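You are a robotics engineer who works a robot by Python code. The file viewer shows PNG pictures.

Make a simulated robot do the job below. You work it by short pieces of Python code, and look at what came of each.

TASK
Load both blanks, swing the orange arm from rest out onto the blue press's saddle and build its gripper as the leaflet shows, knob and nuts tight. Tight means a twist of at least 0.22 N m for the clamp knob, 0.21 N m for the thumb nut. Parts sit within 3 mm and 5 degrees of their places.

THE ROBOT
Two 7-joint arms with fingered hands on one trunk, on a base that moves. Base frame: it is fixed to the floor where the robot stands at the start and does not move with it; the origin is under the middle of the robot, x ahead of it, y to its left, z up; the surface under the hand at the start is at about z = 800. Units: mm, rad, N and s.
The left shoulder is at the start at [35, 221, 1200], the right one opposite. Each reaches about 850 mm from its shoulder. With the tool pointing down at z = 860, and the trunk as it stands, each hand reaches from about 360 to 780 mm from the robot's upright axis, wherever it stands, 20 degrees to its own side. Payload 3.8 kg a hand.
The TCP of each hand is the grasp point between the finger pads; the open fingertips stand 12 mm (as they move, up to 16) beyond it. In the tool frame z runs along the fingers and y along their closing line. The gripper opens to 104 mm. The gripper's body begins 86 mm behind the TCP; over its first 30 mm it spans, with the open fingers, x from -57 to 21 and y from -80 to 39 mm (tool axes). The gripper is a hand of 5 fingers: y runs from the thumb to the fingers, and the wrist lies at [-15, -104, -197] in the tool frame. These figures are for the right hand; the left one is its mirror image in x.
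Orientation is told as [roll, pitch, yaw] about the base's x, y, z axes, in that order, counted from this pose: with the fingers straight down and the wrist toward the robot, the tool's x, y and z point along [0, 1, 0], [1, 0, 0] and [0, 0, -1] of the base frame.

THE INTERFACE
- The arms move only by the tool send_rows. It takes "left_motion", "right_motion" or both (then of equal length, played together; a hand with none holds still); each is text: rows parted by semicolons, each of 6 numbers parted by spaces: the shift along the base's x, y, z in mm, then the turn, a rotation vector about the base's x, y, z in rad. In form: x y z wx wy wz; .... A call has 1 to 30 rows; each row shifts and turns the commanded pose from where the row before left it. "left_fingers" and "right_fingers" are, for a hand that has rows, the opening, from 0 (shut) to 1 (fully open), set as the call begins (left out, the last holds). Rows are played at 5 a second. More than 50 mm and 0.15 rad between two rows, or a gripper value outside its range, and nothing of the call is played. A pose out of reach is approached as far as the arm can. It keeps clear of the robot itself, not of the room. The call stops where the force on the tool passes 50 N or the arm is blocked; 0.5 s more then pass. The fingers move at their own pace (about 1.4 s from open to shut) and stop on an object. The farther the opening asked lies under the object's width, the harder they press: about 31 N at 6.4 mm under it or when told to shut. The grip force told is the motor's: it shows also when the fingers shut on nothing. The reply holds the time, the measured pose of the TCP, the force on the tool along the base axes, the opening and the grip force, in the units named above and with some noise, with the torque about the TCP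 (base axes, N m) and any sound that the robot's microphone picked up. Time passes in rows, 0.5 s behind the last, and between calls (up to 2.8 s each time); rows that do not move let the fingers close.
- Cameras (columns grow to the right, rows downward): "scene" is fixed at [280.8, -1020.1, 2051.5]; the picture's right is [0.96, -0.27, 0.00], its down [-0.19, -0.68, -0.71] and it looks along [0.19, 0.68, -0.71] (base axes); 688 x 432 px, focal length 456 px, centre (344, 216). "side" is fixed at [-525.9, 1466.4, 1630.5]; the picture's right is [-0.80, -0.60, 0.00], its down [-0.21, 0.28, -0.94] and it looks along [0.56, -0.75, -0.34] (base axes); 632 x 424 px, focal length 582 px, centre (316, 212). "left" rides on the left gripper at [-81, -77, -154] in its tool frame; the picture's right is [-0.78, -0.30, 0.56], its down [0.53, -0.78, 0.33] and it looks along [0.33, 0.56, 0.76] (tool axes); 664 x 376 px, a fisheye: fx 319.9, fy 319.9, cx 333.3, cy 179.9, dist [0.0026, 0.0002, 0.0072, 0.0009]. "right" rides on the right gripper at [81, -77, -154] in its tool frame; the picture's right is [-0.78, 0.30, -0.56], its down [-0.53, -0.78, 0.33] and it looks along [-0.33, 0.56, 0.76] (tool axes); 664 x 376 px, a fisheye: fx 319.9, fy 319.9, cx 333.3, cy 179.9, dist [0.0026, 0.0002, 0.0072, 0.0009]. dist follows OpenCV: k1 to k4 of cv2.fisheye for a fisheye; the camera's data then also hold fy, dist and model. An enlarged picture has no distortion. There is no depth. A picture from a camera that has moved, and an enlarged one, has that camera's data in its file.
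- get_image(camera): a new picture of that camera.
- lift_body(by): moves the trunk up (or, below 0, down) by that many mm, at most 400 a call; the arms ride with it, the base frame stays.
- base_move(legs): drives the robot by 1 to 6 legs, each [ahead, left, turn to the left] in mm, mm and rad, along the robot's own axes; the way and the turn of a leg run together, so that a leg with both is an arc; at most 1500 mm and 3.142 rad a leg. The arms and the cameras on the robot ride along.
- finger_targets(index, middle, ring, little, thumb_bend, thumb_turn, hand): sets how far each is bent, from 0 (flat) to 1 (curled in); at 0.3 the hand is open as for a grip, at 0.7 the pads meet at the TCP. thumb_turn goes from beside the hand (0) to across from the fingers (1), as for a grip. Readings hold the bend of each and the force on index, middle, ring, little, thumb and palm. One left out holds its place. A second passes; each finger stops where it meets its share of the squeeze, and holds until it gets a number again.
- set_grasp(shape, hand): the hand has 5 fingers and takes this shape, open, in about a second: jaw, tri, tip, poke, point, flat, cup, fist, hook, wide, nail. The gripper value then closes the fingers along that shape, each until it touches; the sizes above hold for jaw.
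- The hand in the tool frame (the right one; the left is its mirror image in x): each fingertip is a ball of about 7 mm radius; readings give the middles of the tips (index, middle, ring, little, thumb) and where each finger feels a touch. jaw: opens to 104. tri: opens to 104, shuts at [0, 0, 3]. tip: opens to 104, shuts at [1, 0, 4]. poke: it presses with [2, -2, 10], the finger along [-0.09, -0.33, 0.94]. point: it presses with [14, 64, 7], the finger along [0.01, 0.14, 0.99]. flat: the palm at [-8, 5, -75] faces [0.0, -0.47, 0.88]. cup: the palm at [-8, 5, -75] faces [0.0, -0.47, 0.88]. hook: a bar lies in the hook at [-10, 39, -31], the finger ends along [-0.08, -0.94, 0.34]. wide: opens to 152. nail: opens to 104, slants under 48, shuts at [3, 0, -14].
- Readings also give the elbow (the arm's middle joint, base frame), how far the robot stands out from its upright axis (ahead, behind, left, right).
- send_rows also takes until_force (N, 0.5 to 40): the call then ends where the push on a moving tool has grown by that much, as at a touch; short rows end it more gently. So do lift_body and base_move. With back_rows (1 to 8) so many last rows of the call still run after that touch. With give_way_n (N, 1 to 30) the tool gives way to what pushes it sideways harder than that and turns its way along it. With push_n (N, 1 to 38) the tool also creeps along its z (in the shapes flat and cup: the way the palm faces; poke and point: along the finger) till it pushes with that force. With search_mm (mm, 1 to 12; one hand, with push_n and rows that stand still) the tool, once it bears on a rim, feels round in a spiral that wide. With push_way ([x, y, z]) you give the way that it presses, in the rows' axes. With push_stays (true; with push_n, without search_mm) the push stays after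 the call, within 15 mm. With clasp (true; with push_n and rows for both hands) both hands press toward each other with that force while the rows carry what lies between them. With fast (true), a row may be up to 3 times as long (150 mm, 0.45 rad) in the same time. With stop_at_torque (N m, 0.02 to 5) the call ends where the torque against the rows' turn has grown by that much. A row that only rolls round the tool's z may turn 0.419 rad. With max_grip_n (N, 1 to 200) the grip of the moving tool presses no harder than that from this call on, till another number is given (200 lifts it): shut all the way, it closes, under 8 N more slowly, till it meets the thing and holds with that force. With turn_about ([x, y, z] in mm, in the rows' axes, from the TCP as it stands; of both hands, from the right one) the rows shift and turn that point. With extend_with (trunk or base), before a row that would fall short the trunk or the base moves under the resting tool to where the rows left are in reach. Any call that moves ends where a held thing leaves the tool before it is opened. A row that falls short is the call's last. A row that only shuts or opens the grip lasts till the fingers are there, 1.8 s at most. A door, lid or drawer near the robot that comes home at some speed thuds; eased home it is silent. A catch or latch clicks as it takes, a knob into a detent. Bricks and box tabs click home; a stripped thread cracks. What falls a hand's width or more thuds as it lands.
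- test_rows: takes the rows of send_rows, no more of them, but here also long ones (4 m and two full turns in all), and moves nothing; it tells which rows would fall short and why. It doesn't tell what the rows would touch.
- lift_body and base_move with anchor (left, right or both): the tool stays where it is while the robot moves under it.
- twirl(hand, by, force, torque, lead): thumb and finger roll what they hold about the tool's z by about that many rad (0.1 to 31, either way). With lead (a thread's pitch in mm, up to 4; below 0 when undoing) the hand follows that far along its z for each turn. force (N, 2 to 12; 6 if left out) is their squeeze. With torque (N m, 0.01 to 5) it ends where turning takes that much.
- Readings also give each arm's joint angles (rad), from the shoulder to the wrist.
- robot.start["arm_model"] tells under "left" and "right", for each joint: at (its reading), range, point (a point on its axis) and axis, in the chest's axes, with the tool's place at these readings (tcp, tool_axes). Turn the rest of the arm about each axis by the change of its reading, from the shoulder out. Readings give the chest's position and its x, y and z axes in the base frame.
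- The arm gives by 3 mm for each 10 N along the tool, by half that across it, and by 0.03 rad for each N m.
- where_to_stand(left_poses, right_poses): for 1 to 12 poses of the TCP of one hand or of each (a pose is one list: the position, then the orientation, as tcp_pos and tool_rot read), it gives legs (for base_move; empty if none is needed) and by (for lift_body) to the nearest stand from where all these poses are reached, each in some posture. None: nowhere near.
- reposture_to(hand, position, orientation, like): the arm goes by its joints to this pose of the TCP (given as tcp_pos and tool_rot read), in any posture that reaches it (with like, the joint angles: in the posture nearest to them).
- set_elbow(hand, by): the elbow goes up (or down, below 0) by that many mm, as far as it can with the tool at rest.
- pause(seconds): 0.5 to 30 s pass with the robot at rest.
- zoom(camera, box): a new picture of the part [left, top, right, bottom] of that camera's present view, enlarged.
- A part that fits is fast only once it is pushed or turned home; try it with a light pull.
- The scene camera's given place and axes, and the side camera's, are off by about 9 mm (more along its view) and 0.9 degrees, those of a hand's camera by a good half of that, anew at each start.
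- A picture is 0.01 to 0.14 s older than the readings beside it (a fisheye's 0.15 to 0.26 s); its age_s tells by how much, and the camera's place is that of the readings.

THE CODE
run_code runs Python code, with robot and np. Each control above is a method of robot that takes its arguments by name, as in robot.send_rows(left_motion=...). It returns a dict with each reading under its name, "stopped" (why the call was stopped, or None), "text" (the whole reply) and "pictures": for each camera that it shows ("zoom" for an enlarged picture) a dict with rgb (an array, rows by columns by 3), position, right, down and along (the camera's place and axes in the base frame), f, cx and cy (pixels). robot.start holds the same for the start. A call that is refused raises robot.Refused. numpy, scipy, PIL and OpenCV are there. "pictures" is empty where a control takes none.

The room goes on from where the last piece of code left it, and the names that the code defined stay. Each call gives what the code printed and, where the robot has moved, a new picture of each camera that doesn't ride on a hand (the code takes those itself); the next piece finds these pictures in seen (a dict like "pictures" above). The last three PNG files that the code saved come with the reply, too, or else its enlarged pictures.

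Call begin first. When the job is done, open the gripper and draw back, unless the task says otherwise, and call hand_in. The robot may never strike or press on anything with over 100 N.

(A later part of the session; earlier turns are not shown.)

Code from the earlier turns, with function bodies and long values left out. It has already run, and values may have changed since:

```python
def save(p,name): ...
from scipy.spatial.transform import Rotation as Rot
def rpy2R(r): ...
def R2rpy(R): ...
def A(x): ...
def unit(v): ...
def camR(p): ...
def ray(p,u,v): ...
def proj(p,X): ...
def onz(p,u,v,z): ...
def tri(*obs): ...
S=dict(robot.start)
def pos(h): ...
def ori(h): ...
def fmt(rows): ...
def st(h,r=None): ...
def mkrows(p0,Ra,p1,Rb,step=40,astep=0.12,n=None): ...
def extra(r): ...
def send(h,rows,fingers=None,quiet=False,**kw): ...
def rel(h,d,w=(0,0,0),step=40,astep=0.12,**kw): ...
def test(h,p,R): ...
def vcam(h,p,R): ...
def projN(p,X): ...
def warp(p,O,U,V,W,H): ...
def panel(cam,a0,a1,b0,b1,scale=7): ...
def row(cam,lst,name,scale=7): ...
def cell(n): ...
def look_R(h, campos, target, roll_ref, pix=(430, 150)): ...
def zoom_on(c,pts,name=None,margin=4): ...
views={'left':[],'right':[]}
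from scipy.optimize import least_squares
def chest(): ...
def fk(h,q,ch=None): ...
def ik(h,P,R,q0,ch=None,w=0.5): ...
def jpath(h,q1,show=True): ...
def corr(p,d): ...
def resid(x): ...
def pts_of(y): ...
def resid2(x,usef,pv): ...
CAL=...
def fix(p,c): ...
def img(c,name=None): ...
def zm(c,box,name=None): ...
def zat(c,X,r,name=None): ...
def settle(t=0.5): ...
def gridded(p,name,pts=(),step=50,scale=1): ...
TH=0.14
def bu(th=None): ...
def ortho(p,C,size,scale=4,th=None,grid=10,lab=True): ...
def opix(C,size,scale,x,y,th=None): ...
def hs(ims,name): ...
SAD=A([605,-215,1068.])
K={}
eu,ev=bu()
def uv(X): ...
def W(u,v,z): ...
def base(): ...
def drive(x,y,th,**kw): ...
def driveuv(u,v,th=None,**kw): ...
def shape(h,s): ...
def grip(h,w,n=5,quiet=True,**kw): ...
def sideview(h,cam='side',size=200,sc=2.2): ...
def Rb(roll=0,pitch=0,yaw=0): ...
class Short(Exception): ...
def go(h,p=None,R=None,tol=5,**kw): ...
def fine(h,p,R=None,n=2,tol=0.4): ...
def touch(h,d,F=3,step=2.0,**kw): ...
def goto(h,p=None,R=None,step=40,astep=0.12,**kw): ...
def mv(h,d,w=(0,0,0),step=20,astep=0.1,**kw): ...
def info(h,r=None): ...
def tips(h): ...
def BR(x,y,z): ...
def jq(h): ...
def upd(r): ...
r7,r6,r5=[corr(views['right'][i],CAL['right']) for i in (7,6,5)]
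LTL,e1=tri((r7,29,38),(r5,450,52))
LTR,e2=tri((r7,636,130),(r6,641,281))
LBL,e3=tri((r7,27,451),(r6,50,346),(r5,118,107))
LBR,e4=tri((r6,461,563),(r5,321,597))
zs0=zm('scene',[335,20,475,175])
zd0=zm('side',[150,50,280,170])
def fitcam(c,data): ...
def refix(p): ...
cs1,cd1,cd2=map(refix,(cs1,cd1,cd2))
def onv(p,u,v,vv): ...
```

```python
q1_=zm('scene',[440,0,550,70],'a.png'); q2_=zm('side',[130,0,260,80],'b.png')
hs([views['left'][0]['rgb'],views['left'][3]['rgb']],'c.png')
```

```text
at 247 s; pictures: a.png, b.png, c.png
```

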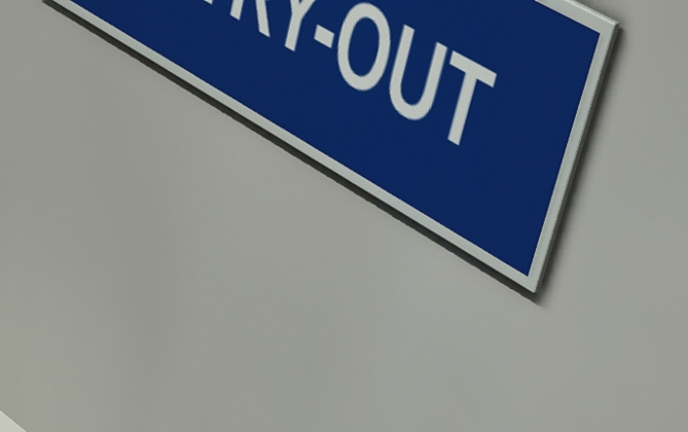

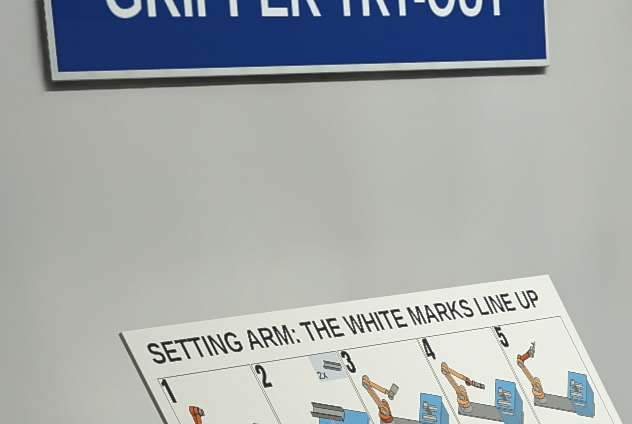

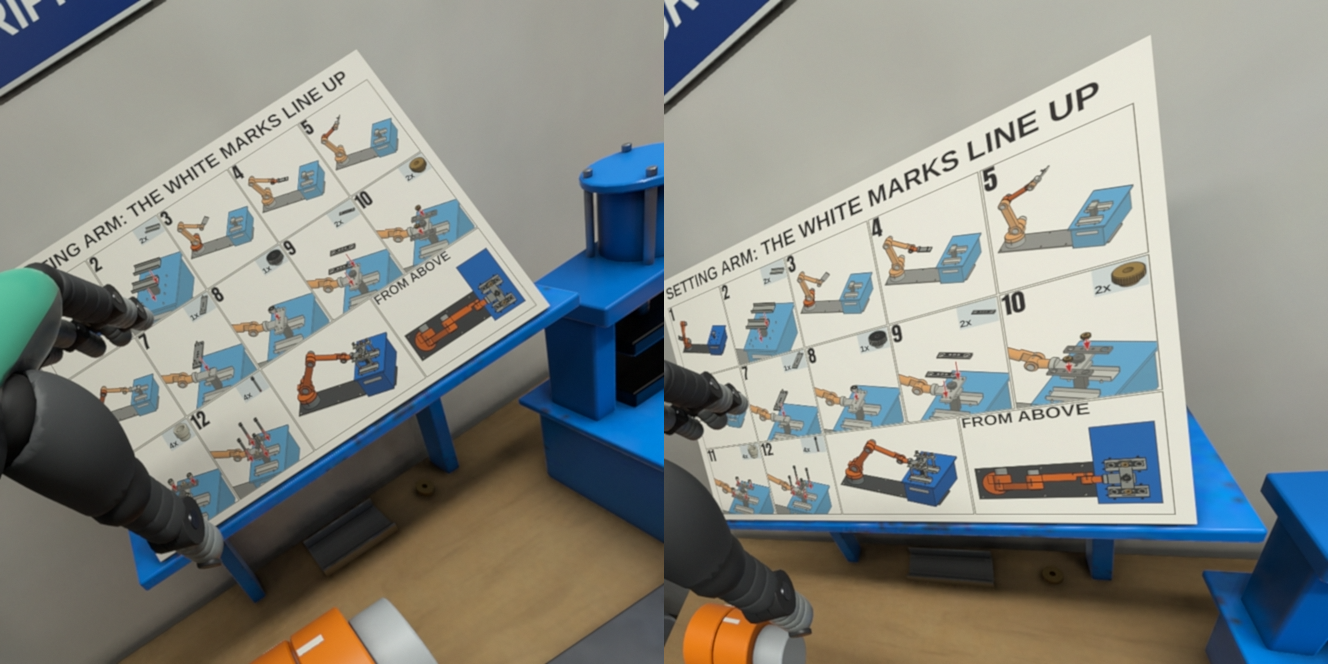

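```python
X,e=tri((q1_,528,276),(q2_,547,59)); print('sign',uv(X),e)
def vchest(u,v,dth,z):
    xo=np.interp(z,[1100,1196,1263,1327],[30,-2,-19,-27]); pt=np.interp(z,[1100,1196,1263,1327],[0.19,0.0955,0.041,0.0105])
    Rz=Rot.from_euler('z',TH+dth).as_matrix(); return W(u,v,z)+Rz@A([xo,0,0]), Rz@Rot.from_euler('y',pt).as_matrix()
def swivel(h,P,R,ch,q0):
    out=[]
    for dq in np.linspace(-1.2,1.2,7):
        q=A(q0).copy(); q[2]+=dq; q,e=ik(h,P,R,q,ch,w=1.0); pts=fk(h,q,ch)[2]
        print('   q',q.round(2),'e',round(e,1),'sh',uv(pts[1]).round(),'elb',uv(pts[3]).round(),'wr',uv(pts[5]).round())
for (u,v,dth) in((-540,60,-0.9),):
    ch=vchest(u,v,dth,1200)
    for tgt in (W(331,236,817),W(305,370,815),W(150,300,815),W(-100,250,1050)):
        print(uv(tgt)); swivel('left',tgt,Rb(),ch,[1,0.8,-0.3,1,0.8,-1,0.3])
```

```text
sign [ 381.484   53.954 1605.024] [2.1, 2.1]
[331. 236. 817.]
   q [ 0.85  1.31 -1.16  0.68  1.55 -0.56  0.33] e 0.0 sh [-344.  169. 1197.] elb [ -80.  279. 1132.] wr [ 227.  251. 1014.]
   q [ 0.68  1.28 -0.84  0.68  1.4  -0.61  0.32] e 0.0 sh [-344.  169. 1197.] elb [ -84.  281. 1121.] wr [ 227.  251. 1014.]
   q [ 0.52  1.21 -0.46  0.68  1.2  -0.68  0.29] e 0.0 sh [-344.  169. 1197.] elb [ -89.  281. 1103.] wr [ 227.  251. 1014.]
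   q [ 0.44  1.11 -0.09  0.68  0.94 -0.77  0.21] e 0.0 sh [-344.  169. 1197.] elb [ -95.  273. 1081.] wr [ 227.  251. 1014.]
   q [ 0.45  1.01  0.17  0.68  0.73 -0.84  0.13] e 0.0 sh [-344.  169. 1197.] elb [ -99.  261. 1064.] wr [ 227.  251. 1014.]
   q [ 0.49  0.92  0.37  0.68  0.55 -0.88  0.05] e 0.0 sh [-344.  169. 1197.] elb [-100.  247. 1053.] wr [ 227.  251. 1014.]
   q [ 0.54  0.85  0.53  0.68  0.39 -0.91 -0.03] e 0.0 sh [-344.  169. 1197.] elb [-101.  233. 1045.] wr [ 227.  251. 1014.]
[305. 370. 815.]
   q [ 0.42  1.41 -0.93  0.52  2.21 -0.51 -0.27] e 0.0 sh [-344.  169. 1197.] elb [ -97.  314. 1135.] wr [ 201.  385. 1012.]
   q [ 0.13  1.32 -0.28  0.52  1.78 -0.6  -0.2 ] e 0.0 sh [-344.  169. 1197.] elb [-104.  319. 1118.] wr [ 201.  385. 1012.]
   q [ 0.11  1.2   0.18  0.52  1.34 -0.71 -0.2 ] e 0.0 sh [-344.  169. 1197.] elb [-110.  315. 1096.] wr [ 201.  385. 1012.]
   q [ 0.16  1.13  0.39  0.52  1.1  -0.77 -0.24] e 0.0 sh [-344.  169. 1197.] elb [-112.  308. 1084.] wr [ 201.  385. 1012.]
   q [ 0.22  1.07  0.55  0.52  0.92 -0.81 -0.28] e 0.0 sh [-344.  169. 1197.] elb [-111.  301. 1075.] wr [ 201.  385. 1012.]
   q [ 0.29  1.03  0.69  0.52  0.75 -0.85 -0.32] e 0.0 sh [-344.  169. 1197.] elb [-110.  292. 1069.] wr [ 201.  385. 1012.]
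   q [ 0.36  0.99  0.81  0.52  0.59 -0.88 -0.37] e 0.0 sh [-344.  169. 1197.] elb [-108.  284. 1064.] wr [ 201.  385. 1012.]
[150. 300. 815.]
   q [ 1.33  2.01 -1.95  1.7   0.84 -0.43  1.2 ] e 0.0 sh [-344.  169. 1197.] elb [-189.  417. 1219.] wr [  46.  315. 1012.]
   q [-0.27  2.09 -1.03  1.7   2.56  0.27  0.17] e 0.0 sh [-344.  169. 1197.] elb [-100.  288. 1307.] wr [  46.  315. 1012.]
   q [-0.29  2.1  -1.02  1.7   2.54  0.28  0.19] e 0.0 sh [-344.  169. 1197.] elb [ -99.  286. 1307.] wr [  46.  315. 1012.]
   q [-0.3   2.1  -1.02  1.7   2.53  0.28  0.22] e 0.0 sh [-344.  169. 1197.] elb [ -98.  284. 1307.] wr [  46.  315. 1012.]
   q [-0.21  0.39  1.06  1.7   0.47 -1.21  0.  ] e 0.0 sh [-344.  169. 1197.] elb [-276.  302.  944.] wr [  46.  315. 1012.]
   q [-0.15  0.36  1.08  1.7   0.43 -1.24 -0.05] e 0.0 sh [-344.  169. 1197.] elb [-274.  287.  937.] wr [  46.  315. 1012.]
   q [-0.08  0.33  1.12  1.7   0.39 -1.27 -0.12] e 0.0 sh [-344.  169. 1197.] elb [-270.  269.  931.] wr [  46.  315. 1012.]
[-100.  250. 1050.]
   q [ 2.41  2.55 -1.43  2.49  1.24 -1.99  0.58] e 68.9 sh [-344.  169. 1197.] elb [-301.  418. 1047.] wr [-131.  275. 1290.]
   q [ 2.41  2.55 -1.43  2.49  1.24 -1.99  0.58] e 68.9 sh [-344.  169. 1197.] elb [-301.  418. 1047.] wr [-131.  275. 1290.]
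   q [ 2.41  2.55 -1.43  2.49  1.24 -1.99  0.58] e 68.9 sh [-344.  169. 1197.] elb [-301.  418. 1047.] wr [-131.  275. 1290.]
   q [ 2.41  2.55 -1.43  2.49  1.24 -1.99  0.58] e 68.9 sh [-344.  169. 1197.] elb [-301.  418. 1047.] wr [-131.  275. 1290.]
   q [ 2.41  2.55 -1.43  2.49  1.24 -1.99  0.58] e 68.9 sh [-344.  169. 1197.] elb [-301.  418. 1047.] wr [-131.  275. 1290.]
   q [ 2.41  2.55 -1.43  2.49  1.24 -1.99  0.58] e 68.9 sh [-344.  169. 1197.] elb [-301.  418. 1047.] wr [-131.  275. 1290.]
   q [-0.62  0.46  1.71  2.49  1.2  -1.99  0.41] e 63.2 sh [-344.  169. 1197.] elb [-325.  395. 1010.] wr [-142.  308. 1270.]
at 247 s; pictures: none, as the robot has not moved
```

```python
driveuv(-950,60); driveuv(-950,60,TH-0.9); info('left'); jq('left'); info('right'); jq('right')
go('left',W(-330,50,1040),Rb(0,0,-0.4)); jq('left')
go('left',W(-170,250,1010),Rb(0,0,0)); jq('left')
print(S['stands out'])
```

```text
base [-341.2   -285.1      0.143] uv [-946.724   62.622    0.   ]  None
base [-344.9   -295.7     -0.775] uv [-951.867   52.642    0.   ]  None
left uv [-450.4 -224.1 1089. ] rpy [-0.001 -0.299 -0.777] F [-0.7 -0.1  0.6] M [-0.02  0.    0.03] w 102.1 g 0.1 ff [0.1, 0.0, 0.0, 0.0, 0.1, 0.1] 
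   left q [0.621, 0.904, -0.415, 2.178, 0.557, -1.377, 0.731] elbow uv [-506.  203. 1096.] chest [-958.   65. 1244.]
right uv [-857.9 -496.9 1116.9] rpy [ 0.001  0.006 -0.78 ] F [ 0.5  0.2 -0.3] M [-0.01 -0.02  0.  ] w 80.2 g 0.1 ff [0.0, 0.1, 0.0, 0.0, 0.0, 0.0] 
   right q [0.827, 0.892, -0.375, 2.044, 0.885, -1.712, 0.604] elbow uv [-1191.  -356.  1128.] chest [-958.   65. 1244.]
left uv [-328.6   48.4 1037.1] err [ 1.6 -1.4 -2.9] rpy [-0.006 -0.001 -0.259] F [-0.5  0.3 -0.5] w 102.1  
   left q [-0.335, 0.939, 0.719, 2.164, 0.798, -1.531, 0.576] elbow uv [-584.  351. 1087.] chest [-958.   65. 1244.]
left uv [-169.8  249.3 1008.3] err [ 0.3 -0.6 -1.7] rpy [0.    0.009 0.136] F [-0.3 -0.4  0.3] w 102.1  
   left q [-0.309, 0.995, 0.911, 1.487, 0.74, -1.335, 0.333] elbow uv [-573.  351. 1105.] chest [-958.   65. 1244.]
[551.0, 327.0, 820.0, 522.0]
at 257 s; pictures: scene, side
```

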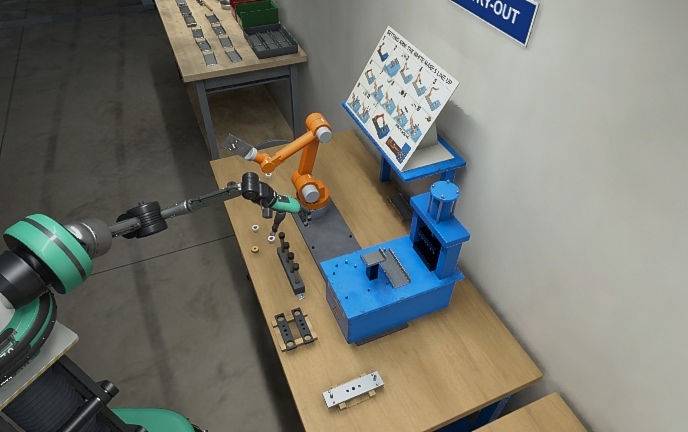

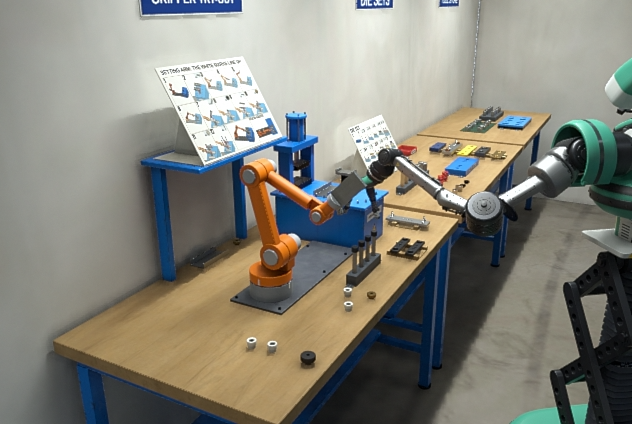

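```python
shape('left','tip'); grip('left',46,5)
go('left',W(-110,250,1010),Rb(0,0,0)); jq('left')
driveuv(-810,55,TH-0.9); info('left'); jq('left')
r=upd(robot.lift_body(by=-45)); info('left',r); jq('left')
go('left',W(50,250,875),Rb(0,0,0),step=20); jq('left')
img('left','l.png')
```

```text
left uv [-109.7  250.1 1010.4] err [0.3 0.1 0.4] rpy [-0.001  0.002  0.138] F [-0.1 -0.5  0.2] w 45.2  
   left q [-0.103, 1.199, 0.625, 1.136, 0.86, -1.173, 0.288] elbow uv [-531.  331. 1150.] chest [-958.   65. 1244.]
base [-202.9   -270.8     -0.763] uv [-807.782   57.483    0.   ]  None
left uv [  30.6  264.5 1008.7] rpy [ 0.    -0.003  0.159] F [-1.1 -0.1 -0.4] M [-0.01  0.04  0.01] w 45.2 g 0.1 ff [0.1, 0.1, 0.1, 0.1, 0.1, 0.0] 
   left q [-0.106, 1.196, 0.628, 1.143, 0.852, -1.173, 0.3] elbow uv [-394.  341. 1148.] chest [-815.   68. 1245.]
left uv [ 28.2 265.6 967.1] rpy [-0.005 -0.007  0.159] F [-0.5 -0.7 -0.2] M [-0.01  0.   -0.04] w 45.2 g 0.2 ff [0.0, 0.0, 0.0, 0.0, 0.0, 0.1] 
   left q [0.155, 1.028, 0.73, 1.178, 0.602, -1.309, 0.148] elbow uv [-389.  301. 1063.] chest [-810.   59. 1199.]
left uv [ 49.6 251.3 874.2] err [-0.6  1.3 -0.8] rpy [0.005 0.    0.14 ] F [0.2 0.  0.4] w 45.2  
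   left q [0.283, 0.967, 0.539, 0.939, 0.581, -1.066, 0.099] elbow uv [-382.  280. 1051.] chest [-809.   59. 1199.]
at 267 s; pictures: scene, side, l.png
```

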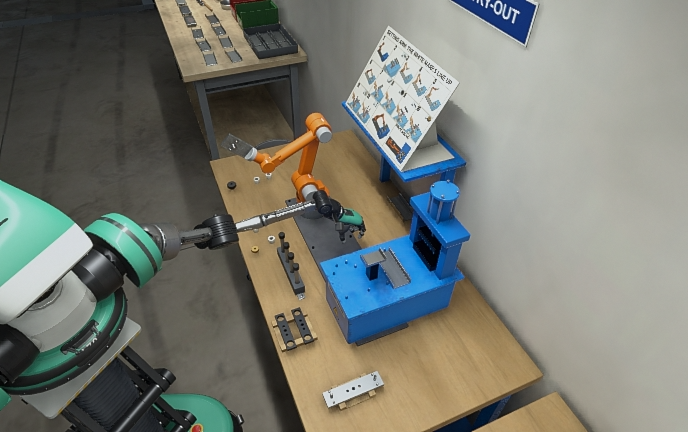

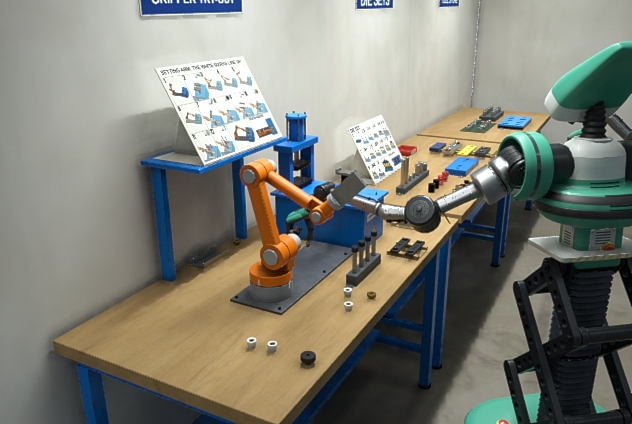

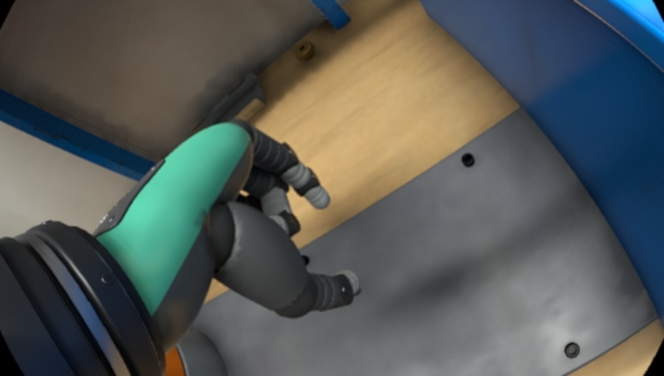

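```python
driveuv(-620,55,TH-0.9); info('left'); jq('left'); settle()
n1=zat('left',W(331,236,810),60,'a.png')
zm('scene',[100,250,330,432],'b.png'); c2=zm('side',[330,180,600,424],'c.png')
```

```text
base [ -17.9   -250.7     -0.765] uv [-621.787   51.571    0.   ]  None
left uv [234.5 248.8 873.7] rpy [0.004 0.    0.14 ] F [-0.5  0.2 -0.3] M [ 0.02 -0.03 -0.01] w 45.2 g 0.1 ff [0.1, 0.0, 0.1, 0.1, 0.0, 0.0] 
   left q [0.284, 0.967, 0.539, 0.939, 0.581, -1.066, 0.099] elbow uv [-198.  275. 1051.] chest [-627.   58. 1200.]
at 270 s; pictures: scene, side, a.png, b.png, c.png
```

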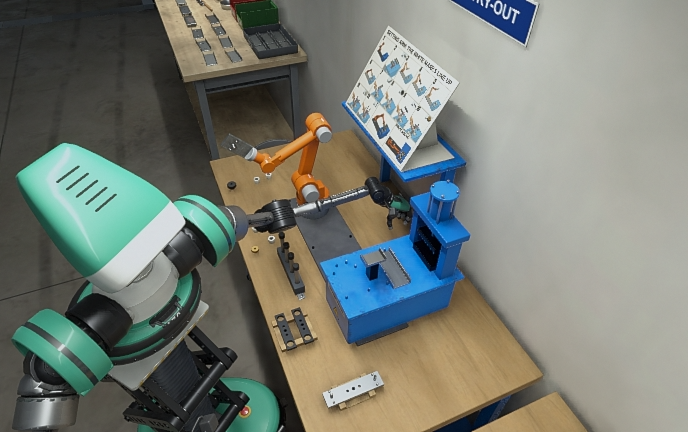

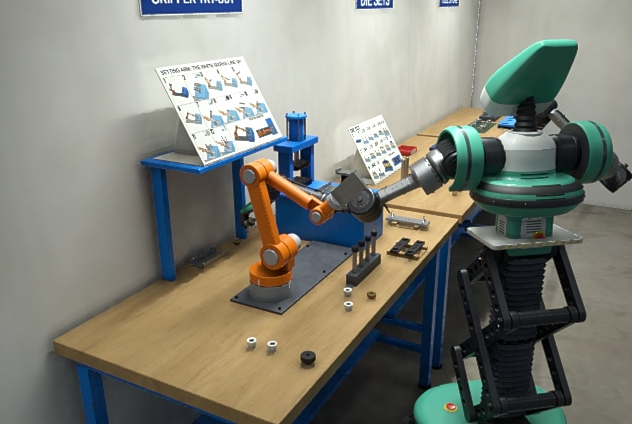

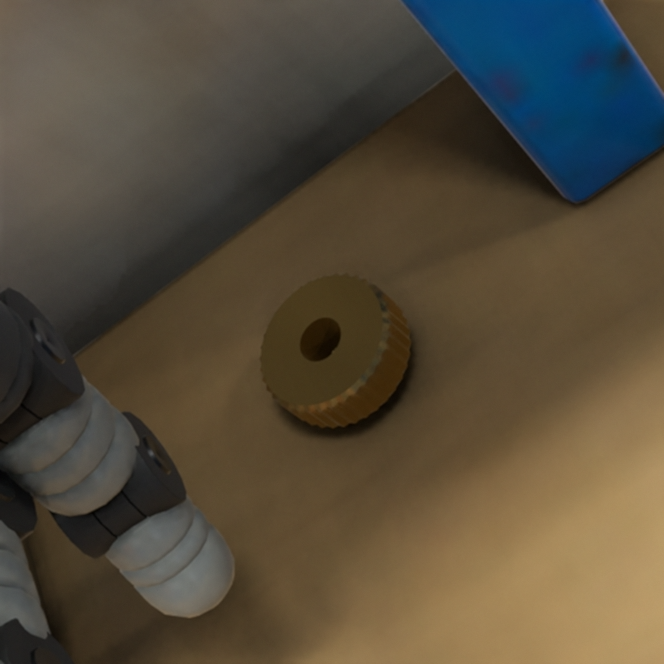

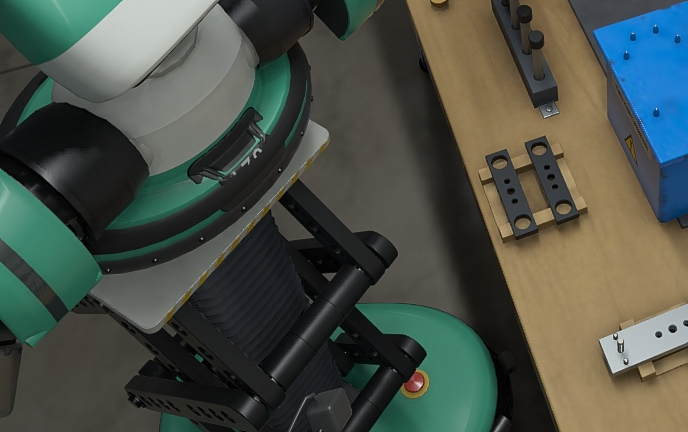

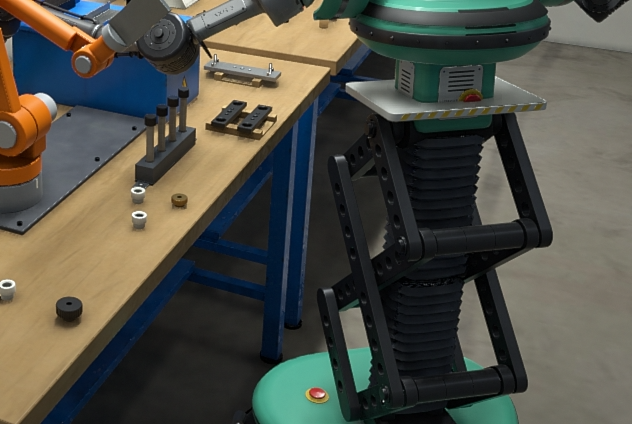

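```python
c1=zm('scene',[100,250,330,432])
X,e=tri((c1,392,245),(c2,332,162)); print('linkage',uv(X),e, [uv(onz(c1,397,252,z)).round() for z in(740,770,800)])
go('left',W(255,275,850),Rb(),step=20); settle(); jq('left')
n2=zat('left',W(331,236,810),50,'a.png')
hs([ortho(n1,W(331,236,816),100,6),ortho(n2,W(331,236,816),100,6)],'b.png')
```

```text
linkage [-440.42    29.67   766.043] [1.6, 1.6] [array([-435.,   33.,  740.]), array([-435.,   16.,  770.]), array([-435.,   -2.,  800.])]
left uv [253.5 276.1 849.7] err [-1.6  0.9 -0.3] rpy [0.004 0.002 0.14 ] F [-1.3  0.5 -0.5] w 45.2  
   left q [0.494, 1.009, 0.433, 0.62, 0.611, -0.923, -0.068] elbow uv [-175.  254. 1069.] chest [-624.   58. 1200.]
at 271 s; pictures: scene, side, a.png, b.png
```

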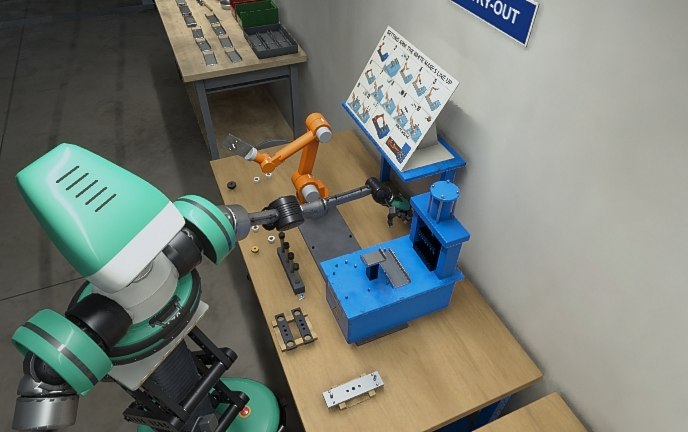

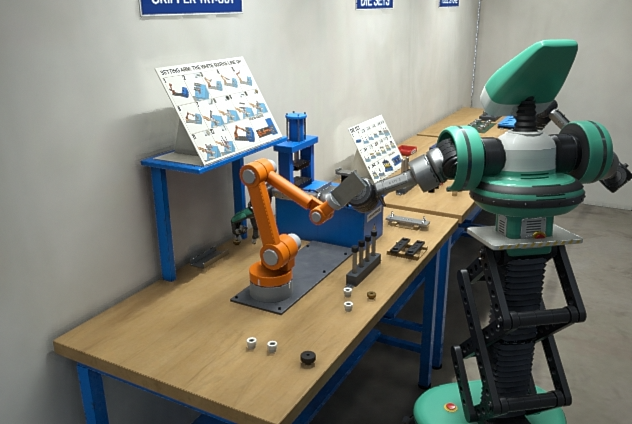

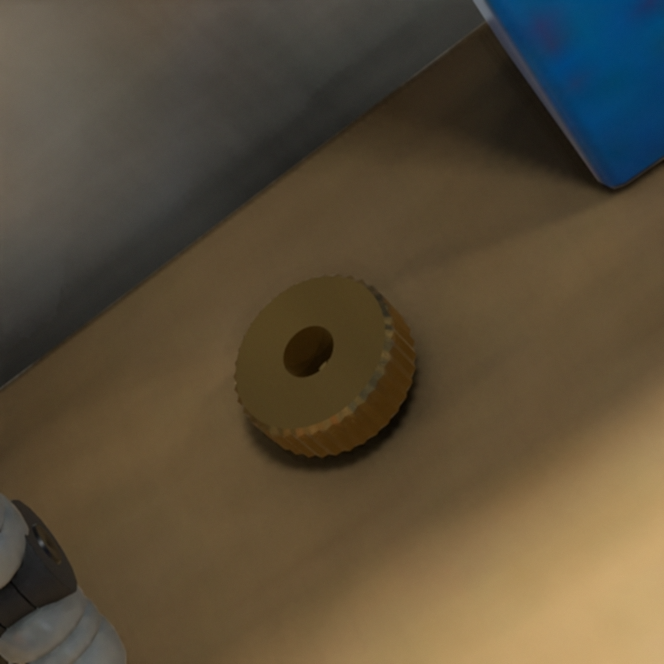

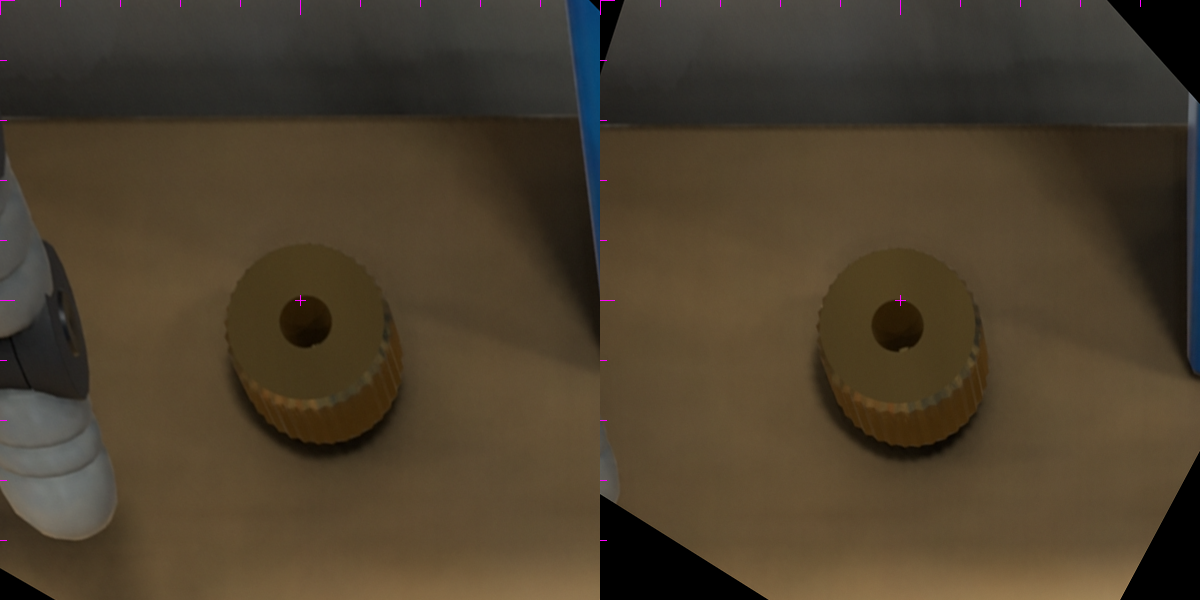

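```python
grip('left',38,5)
go('left',W(230,245,850),Rb(),step=20)
driveuv(-552,52,base()[2]); info('left'); jq('left'); settle()
n3=zat('left',W(327,236,810),50,'a.png')
d=W(327.5,236,845)-pos('left'); r=touch('left',d,3,step=3); settle(); info('left'); jq('left')
n4=zat('left',W(327,236,815),50,'b.png'); tips('left')
hs([ortho(n3,W(327,236,816),100,6),ortho(n4,W(327,236,816),100,6)],'c.png')
```

```text
left uv [231.8 244.7 848.9] err [ 1.8  0.  -1.1] rpy [-0.002  0.003  0.142] F [-0.4  0.4 -1. ] w 37.2  
base [  47.7   -235.9     -0.765] uv [-554.764   57.072    0.   ]  None
left uv [298.7 244.3 850.6] rpy [-0.002  0.003  0.14 ] F [-0.2  0.2 -0.4] M [0.06 0.   0.02] w 37.2 g 0.1 ff [0.0, 0.0, 0.0, 0.0, 0.0, 0.1] 
   left q [0.265, 0.937, 0.532, 0.925, 0.583, -1.023, 0.105] elbow uv [-134.  272. 1042.] chest [-557.   56. 1199.]
left touch uv [325.9 235.8 845.2] F [ 0.1  0.9 -0.3] M [-0.01  0.02 -0.01] ff [0.0, 0.0, 0.0, 0.1, 0.1, 0.0] None 
left uv [325.8 235.7 845.1] rpy [-0.002  0.003  0.14 ] F [0.8 0.7 0.5] M [ 0.04  0.   -0.03] w 37.2 g 0.1 ff [0.0, 0.1, 0.0, 0.1, 0.0, 0.0] 
   left q [0.55, 0.967, 0.365, 0.651, 0.555, -0.934, 0.017] elbow uv [-108.  242. 1065.] chest [-557.   57. 1199.]
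  tips [[0.2, 26.0, 4.0], [9.1, -4.4, -46.3], [24.9, -6.7, -54.7], [36.7, -8.2, -61.4], [0.3, -26.4, 2.3]] touch None
at 279 s; pictures: scene, side, a.png, b.png, c.png
```

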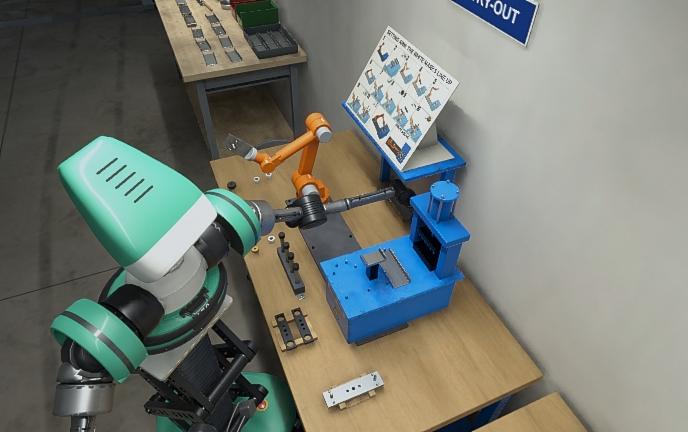

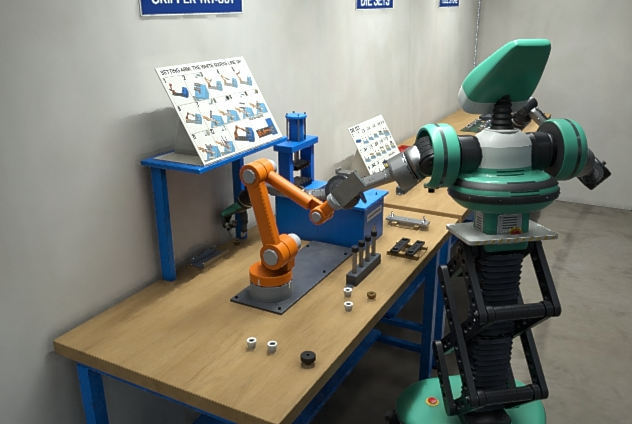

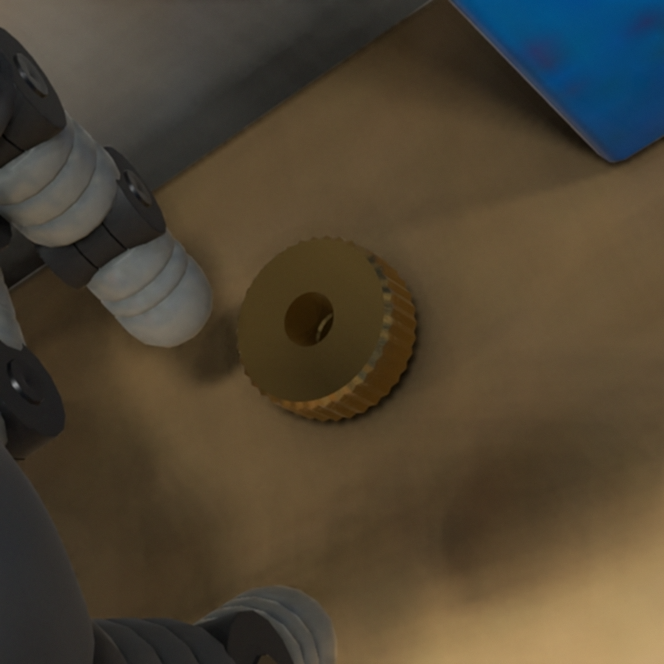

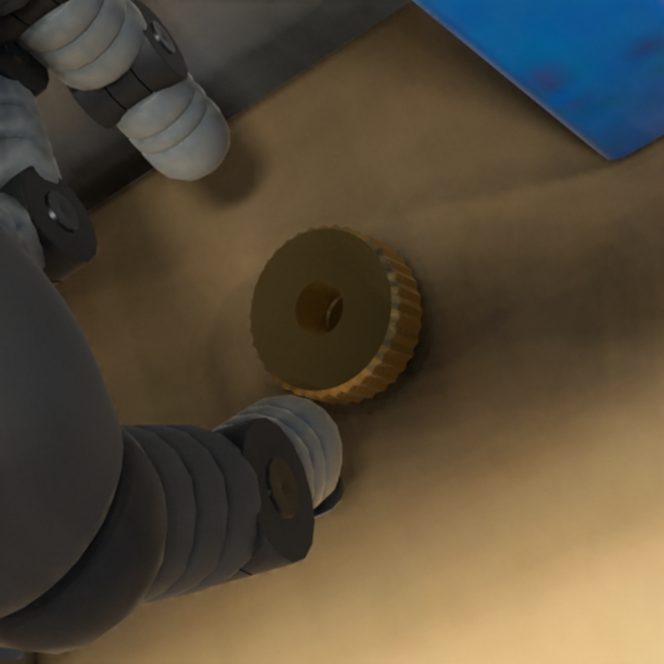

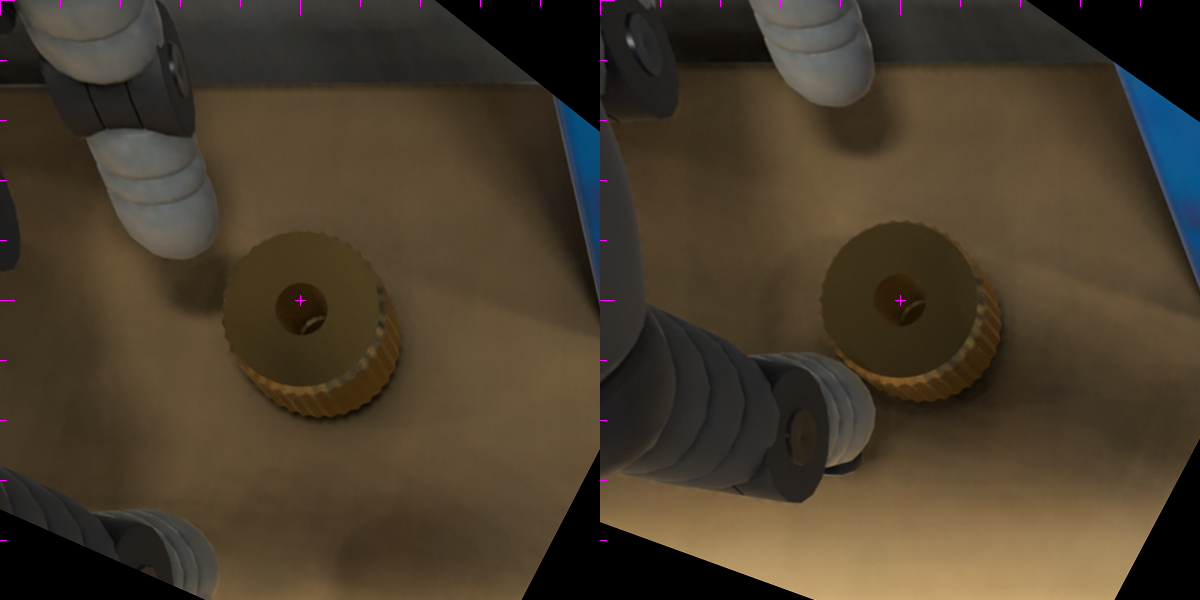

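```python
d=W(326.5,236,808)-pos('left'); r=touch('left',d,2.5,step=1.5); settle(); info('left'); tips('left'); jq('left')
zt=pos('left')[2]
mv('left',[0,0,3.0])
r=grip('left',0,8,max_grip_n=8); info('left',r); tips('left')
mv('left',W(-15,0,20)-W(0,0,0),step=6); tips('left')
zat('left',pos('left'),45,'a.png')
```

```text
left touch uv [327.2 236.2 812.6] F [0.3 0.4 0.5] M [-0.04  0.02  0.03] ff [1.1, 0.0, 0.0, 0.1, 0.0, 0.1] stopped in row 25 (left hand): the force on the tool changed by as much as was asked; the commanded pose now lies on the row's line, as far along as the tool got stopped in row 25 (left hand): the force on the tool changed by as much as was asked; the commanded pose now lies on the row's line, as far along as the tool got
left uv [327.  236.1 812.1] rpy [-0.002  0.004  0.14 ] F [0.2 0.1 1.1] M [-0.01 -0.02 -0.03] w 39.8 g 0.0 ff [0.5, 0.0, 0.0, 0.1, 0.1, 0.0] 
  tips [[0.3, 26.0, 3.3], [9.1, -4.4, -46.3], [24.9, -6.7, -54.7], [36.7, -8.2, -61.4], [0.2, -26.5, 2.6]] touch [[-3.7, 28.1, 11.9], None, None, None, None]
   left q [0.658, 0.946, 0.318, 0.469, 0.545, -0.817, -0.056] elbow uv [ -99.  226. 1071.] chest [-557.   57. 1199.]
left uv [326.6 236.9 815.2] rpy [-0.002  0.004  0.14 ] F [ 0.05 -0.45 -0.02] M [-0.03  0.02  0.  ] w 37.0 g 0.0 ff [0.0, 0.0, 0.0, 0.1, 0.1, 0.1] 
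left uv [326.5 237.  815.2] rpy [-0.002  0.004  0.14 ] F [-0.09  0.16 -0.19] M [ 0.04 -0.02  0.01] w 23.4 g 8.2 ff [6.9, 0.0, 0.0, 0.0, 7.0, 0.1] 
  tips [[-0.7, 16.5, 4.1], [7.4, -2.7, -57.5], [24.5, -4.9, -65.3], [37.8, -5.9, -69.7], [-0.6, -19.7, 2.8]] touch [[-1.1, 12.0, 4.1], None, None, None, [0.2, -15.1, 3.2]]
left uv [312.  235.8 834.9] rpy [-0.002  0.004  0.14 ] F [-0.4   0.01 -0.57] M [-0.03  0.01 -0.03] w 23.8 g 7.9 ff [7.0, 0.0, 0.1, 0.1, 7.1, 0.0] 
  tips [[-0.7, 16.5, 4.1], [7.4, -2.7, -57.5], [24.5, -4.9, -65.3], [37.8, -5.9, -69.7], [-0.7, -20.6, 2.6]] touch [[-1.6, 11.7, 3.6], None, None, None, [-1.5, -14.2, 2.8]]
at 290 s; pictures: scene, side, a.png
```

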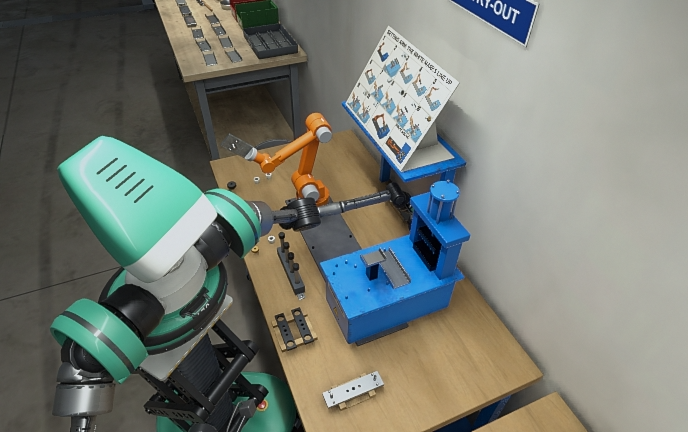

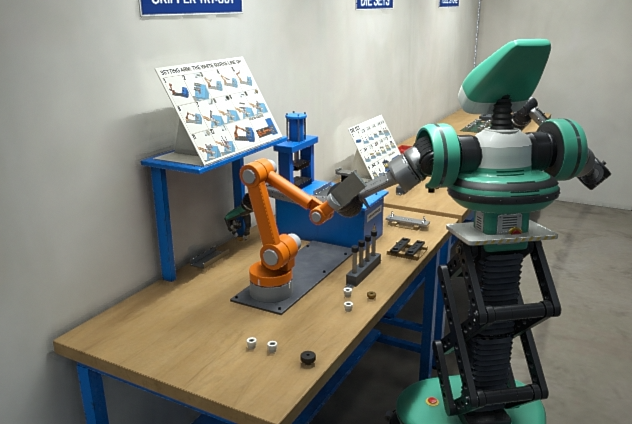

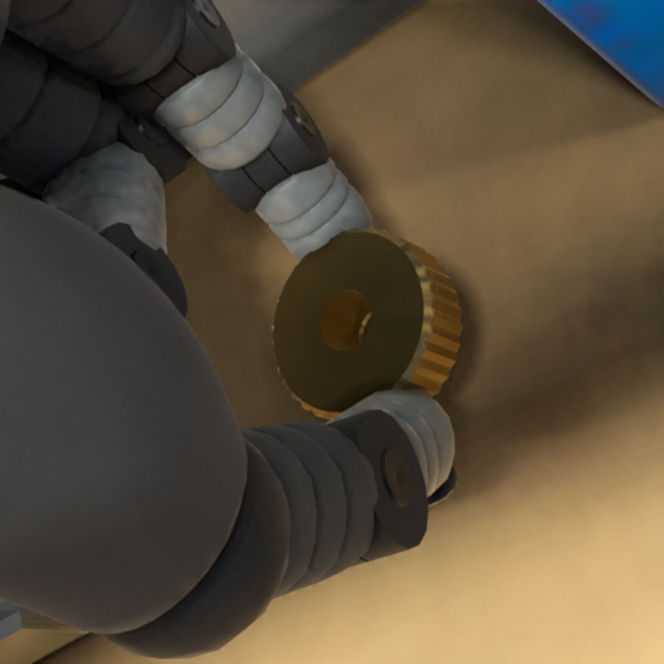

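```python
go('left',W(295,255,875),Rb(),step=15)
driveuv(-800,55,base()[2]); info('left'); jq('left')
go('left',W(20,250,1000),Rb(),step=25); jq('left')
driveuv(-1000,55,base()[2]); info('left'); jq('left')
go('left',W(-272,290,990),Rb(),step=25); jq('left'); tips('left')
```

```text
left uv [294.8 257.3 876.1] err [-0.5  2.2  1.1] rpy [-0.002  0.003  0.14 ] F [0.5 0.3 0. ] w 23.8  
base [-194.6   -276.8     -0.761] uv [-800.4     50.383    0.   ]  None
left uv [ 46.7 255.5 876.1] rpy [-0.005  0.     0.142] F [ 0.6  0.5 -0.7] M [-0.01 -0.01  0.01] w 23.0 g 8.6 ff [6.6, 0.0, 0.1, 0.0, 6.6, 0.1] 
   left q [0.188, 0.96, 0.607, 1.009, 0.609, -1.086, 0.11] elbow uv [-384.  284. 1045.] chest [-803.   55. 1199.]
left uv [ 19.3 249.4 999.1] err [-0.6 -0.6 -0.9] rpy [-0.005  0.002  0.142] F [ 0.1 -0.8 -1.3] w 23.0  
   left q [0.108, 1.038, 0.782, 1.302, 0.623, -1.415, 0.183] elbow uv [-382.  306. 1068.] chest [-801.   55. 1198.]
base [-393.7   -294.4     -0.761] uv [-1000.008    60.739     0.   ]  None
left uv [-177.3  255.   998.8] rpy [-0.003  0.004  0.143] F [-0.1  0.6 -0.5] M [ 0.    0.02 -0.02] w 23.0 g 7.9 ff [6.6, 0.0, 0.0, 0.1, 6.6, 0.0] 
   left q [0.108, 1.038, 0.782, 1.3, 0.623, -1.415, 0.182] elbow uv [-582.  313. 1066.] chest [-1000.    60.  1198.]
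left uv [-272.8  291.3  989.1] err [-1.   1.2 -0.9] rpy [-0.003  0.     0.143] F [ 1.   0.3 -0.4] w 22.9  
   left q [-0.126, 0.75, 1.134, 1.731, 0.574, -1.599, 0.11] elbow uv [-652.  324. 1001.] chest [-1001.    61.  1198.]
  tips [[0.8, 15.9, 4.2], [7.4, -2.7, -57.5], [24.5, -4.9, -65.3], [37.8, -5.9, -69.7], [0.0, -20.0, 3.1]] touch [[0.3, 12.2, 3.9], None, None, None, [-0.1, -14.7, 3.5]]
at 299 s; pictures: scene, side
```

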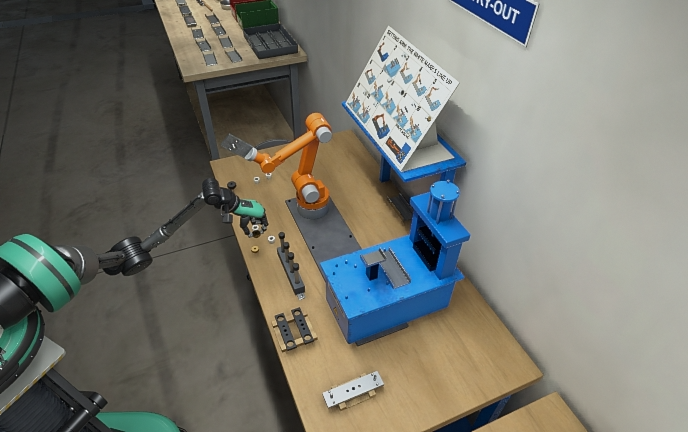

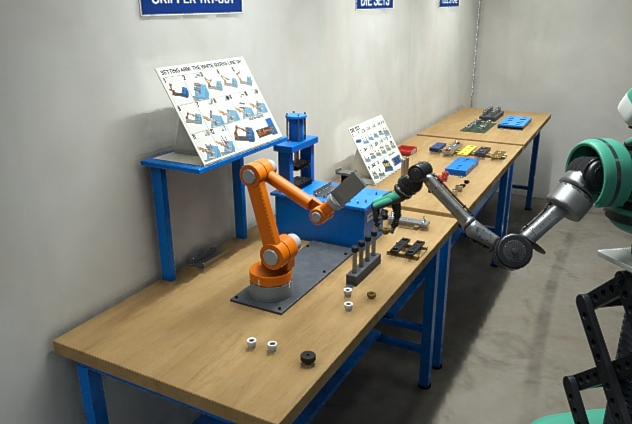

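```python
go('left',W(-272,270,900),Rb(),step=20); go('left',W(-272,270,828),Rb(),step=15)
r=touch('left',[0,0,-18],2,step=1.0); settle(); info('left')
grip('left',42,6); info('left'); NUT2=pos('left').copy()
go('left',W(-272,270,860),Rb(),step=10); settle()
n5=zat('left',W(-273,270,810),50,'a.png')
go('left',W(-275,270,1000),Rb(),step=25); jq('left')
```

```text
left uv [-272.1  269.2  901.2] err [ 0.  -0.8  1.2] rpy [ 0.006 -0.004  0.133] F [-0.8  0.5  0.3] w 22.9  
left uv [-273.8  268.9  829. ] err [-1.6 -1.3  1. ] rpy [-0.003  0.005  0.143] F [-0.1  0.7 -0.1] w 23.0  
left touch uv [-271.8  269.9  814.5] F [ 0.  -0.4  0.7] M [ 0.    0.01 -0.05] ff [7.4, 0.1, 0.1, 0.0, 7.3, 0.1] stopped in row 16 (left hand): the force on the tool changed by as much as was asked; the commanded pose now lies on the row's line, as far along as the tool got stopped in row 16 (left hand): the force on the tool changed by as much as was asked; the commanded pose now lies on the row's line, as far along as the tool got
left uv [-271.7  270.   814.5] rpy [-0.003  0.003  0.143] F [ 0.  -0.3  1.4] M [-0.01  0.    0.  ] w 23.5 g 7.7 ff [7.2, 0.0, 0.1, 0.0, 7.4, 0.0] 
left uv [-271.6  269.9  814. ] rpy [-0.003  0.005  0.143] F [ 0.   0.3 -0.7] M [ 0.03  0.01 -0.02] w 42.3 g 0.0 ff [0.0, 0.2, 0.0, 0.0, 0.1, 0.0] 
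left uv [-273.3  270.5  860.4] err [-1.4  0.3  0.4] rpy [ 0.001 -0.003  0.144] F [-0.4  0.7 -0.2] w 42.3  
left uv [-275.4  271.1 1000.9] err [-0.5  1.   0.9] rpy [ 0.001 -0.003  0.144] F [-0.2  0.8  0.6] w 42.3  
   left q [-0.086, 0.757, 1.091, 1.77, 0.548, -1.637, 0.15] elbow uv [-642.  318. 1003.] chest [-1002.    61.  1198.]
at 313 s; pictures: scene, side, a.png
```

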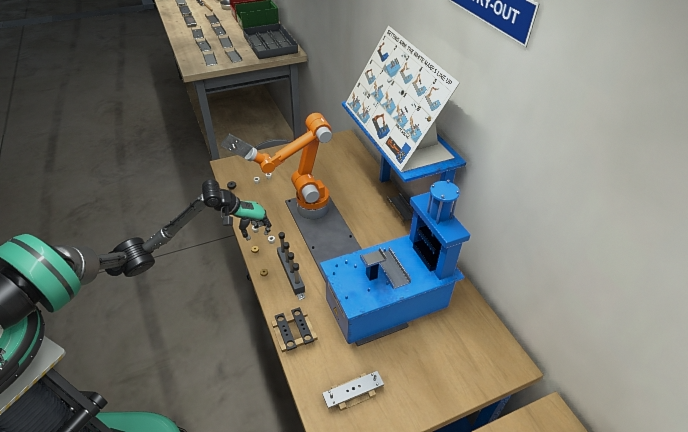

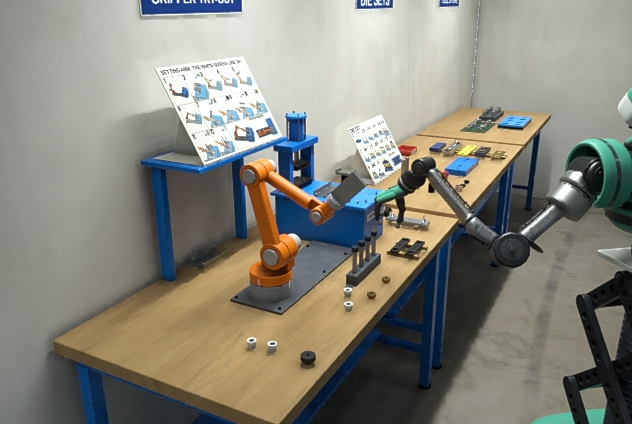

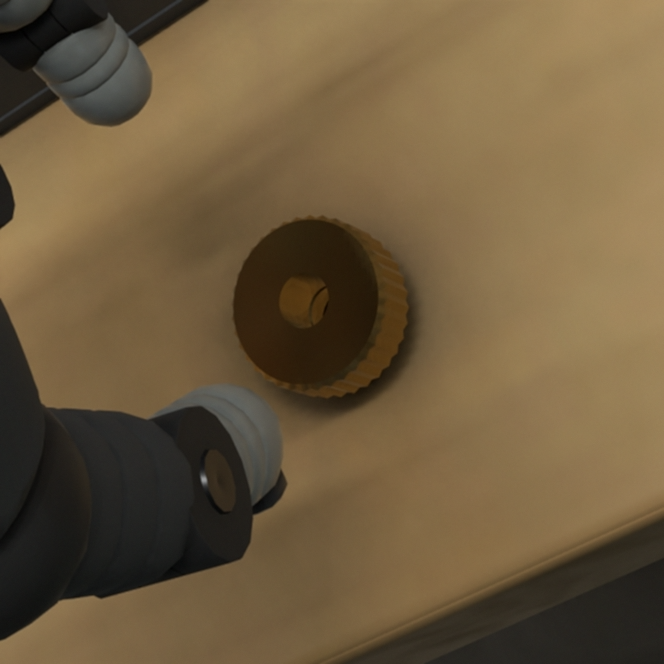

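```python
shape('left','tri'); grip('left',30,6)
go('left',W(-170,260,1005),Rb(),step=25)
driveuv(-810,75,base()[2]); info('left'); jq('left')
go('left',W(50,300,880),Rb(),step=20); jq('left')
driveuv(-640,75,base()[2]); info('left'); jq('left')
go('left',W(205,350,865),Rb(),step=20); jq('left')
driveuv(-556,75,base()[2]); info('left'); jq('left'); settle()
k1=zat('left',W(333,385,810),90,'a.png')
hs([ortho(k1,W(333,385,818),170,4.5)],'b.png')
```

```text
left uv [-170.8  260.9 1007. ] err [-0.9  0.8  2. ] rpy [0.002 0.001 0.133] F [ 0.6 -0.1 -0.1] w 31.9  
base [-209.5   -262.8     -0.767] uv [-813.201   66.326    0.   ]  None
left uv [  15.9  270.1 1006.7] rpy [ 0.002 -0.001  0.133] F [-0.1  0.1  0.9] M [0.03 0.01 0.02] w 31.9 g 0.1 ff [0.0, 0.0, 0.0, 0.1, 0.0, 0.0] 
   left q [0.178, 1.059, 0.749, 1.241, 0.614, -1.412, 0.141] elbow uv [-387.  317. 1075.] chest [-814.   71. 1199.]
left uv [ 52.6 301.9 877.9] err [ 2.4  2.3 -2.1] rpy [-0.002  0.005  0.142] F [0.2 1.4 0.7] w 31.9  
   left q [0.316, 1.005, 0.59, 0.822, 0.616, -1.045, -0.024] elbow uv [-378.  293. 1062.] chest [-813.   71. 1198.]
base [ -32.8   -225.9     -0.763] uv [-633.081   78.207    0.   ]  None
left uv [226.6 310.9 879.5] rpy [-0.002  0.004  0.142] F [-0.8 -0.1 -0.3] M [ 0.   -0.03  0.  ] w 31.9 g 0.0 ff [0.0, 0.0, 0.0, 0.1, 0.0, 0.0] 
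   left q [0.311, 1.005, 0.595, 0.829, 0.614, -1.047, -0.021] elbow uv [-205.  301. 1062.] chest [-639.   82. 1198.]
left uv [205.2 348.4 863.4] err [ 0.4 -1.6 -1.6] rpy [-0.002  0.004  0.142] F [-0.7 -0.8 -0.4] w 31.9  
   left q [0.126, 0.965, 0.777, 0.901, 0.654, -1.045, -0.086] elbow uv [-224.  324. 1047.] chest [-637.   83. 1199.]
base [  41.7   -215.4     -0.765] uv [-557.844   78.209    0.   ]  None
left uv [280.8 346.  864.6] rpy [-0.002  0.004  0.14 ] F [-0.1 -0.2  0.8] M [-0.01 -0.02 -0.04] w 31.9 g 0.1 ff [0.1, 0.0, 0.0, 0.0, 0.1, 0.0] 
   left q [0.122, 0.963, 0.778, 0.904, 0.654, -1.047, -0.084] elbow uv [-150.  319. 1049.] chest [-563.   80. 1200.]
at 327 s; pictures: scene, side, a.png, b.png
```

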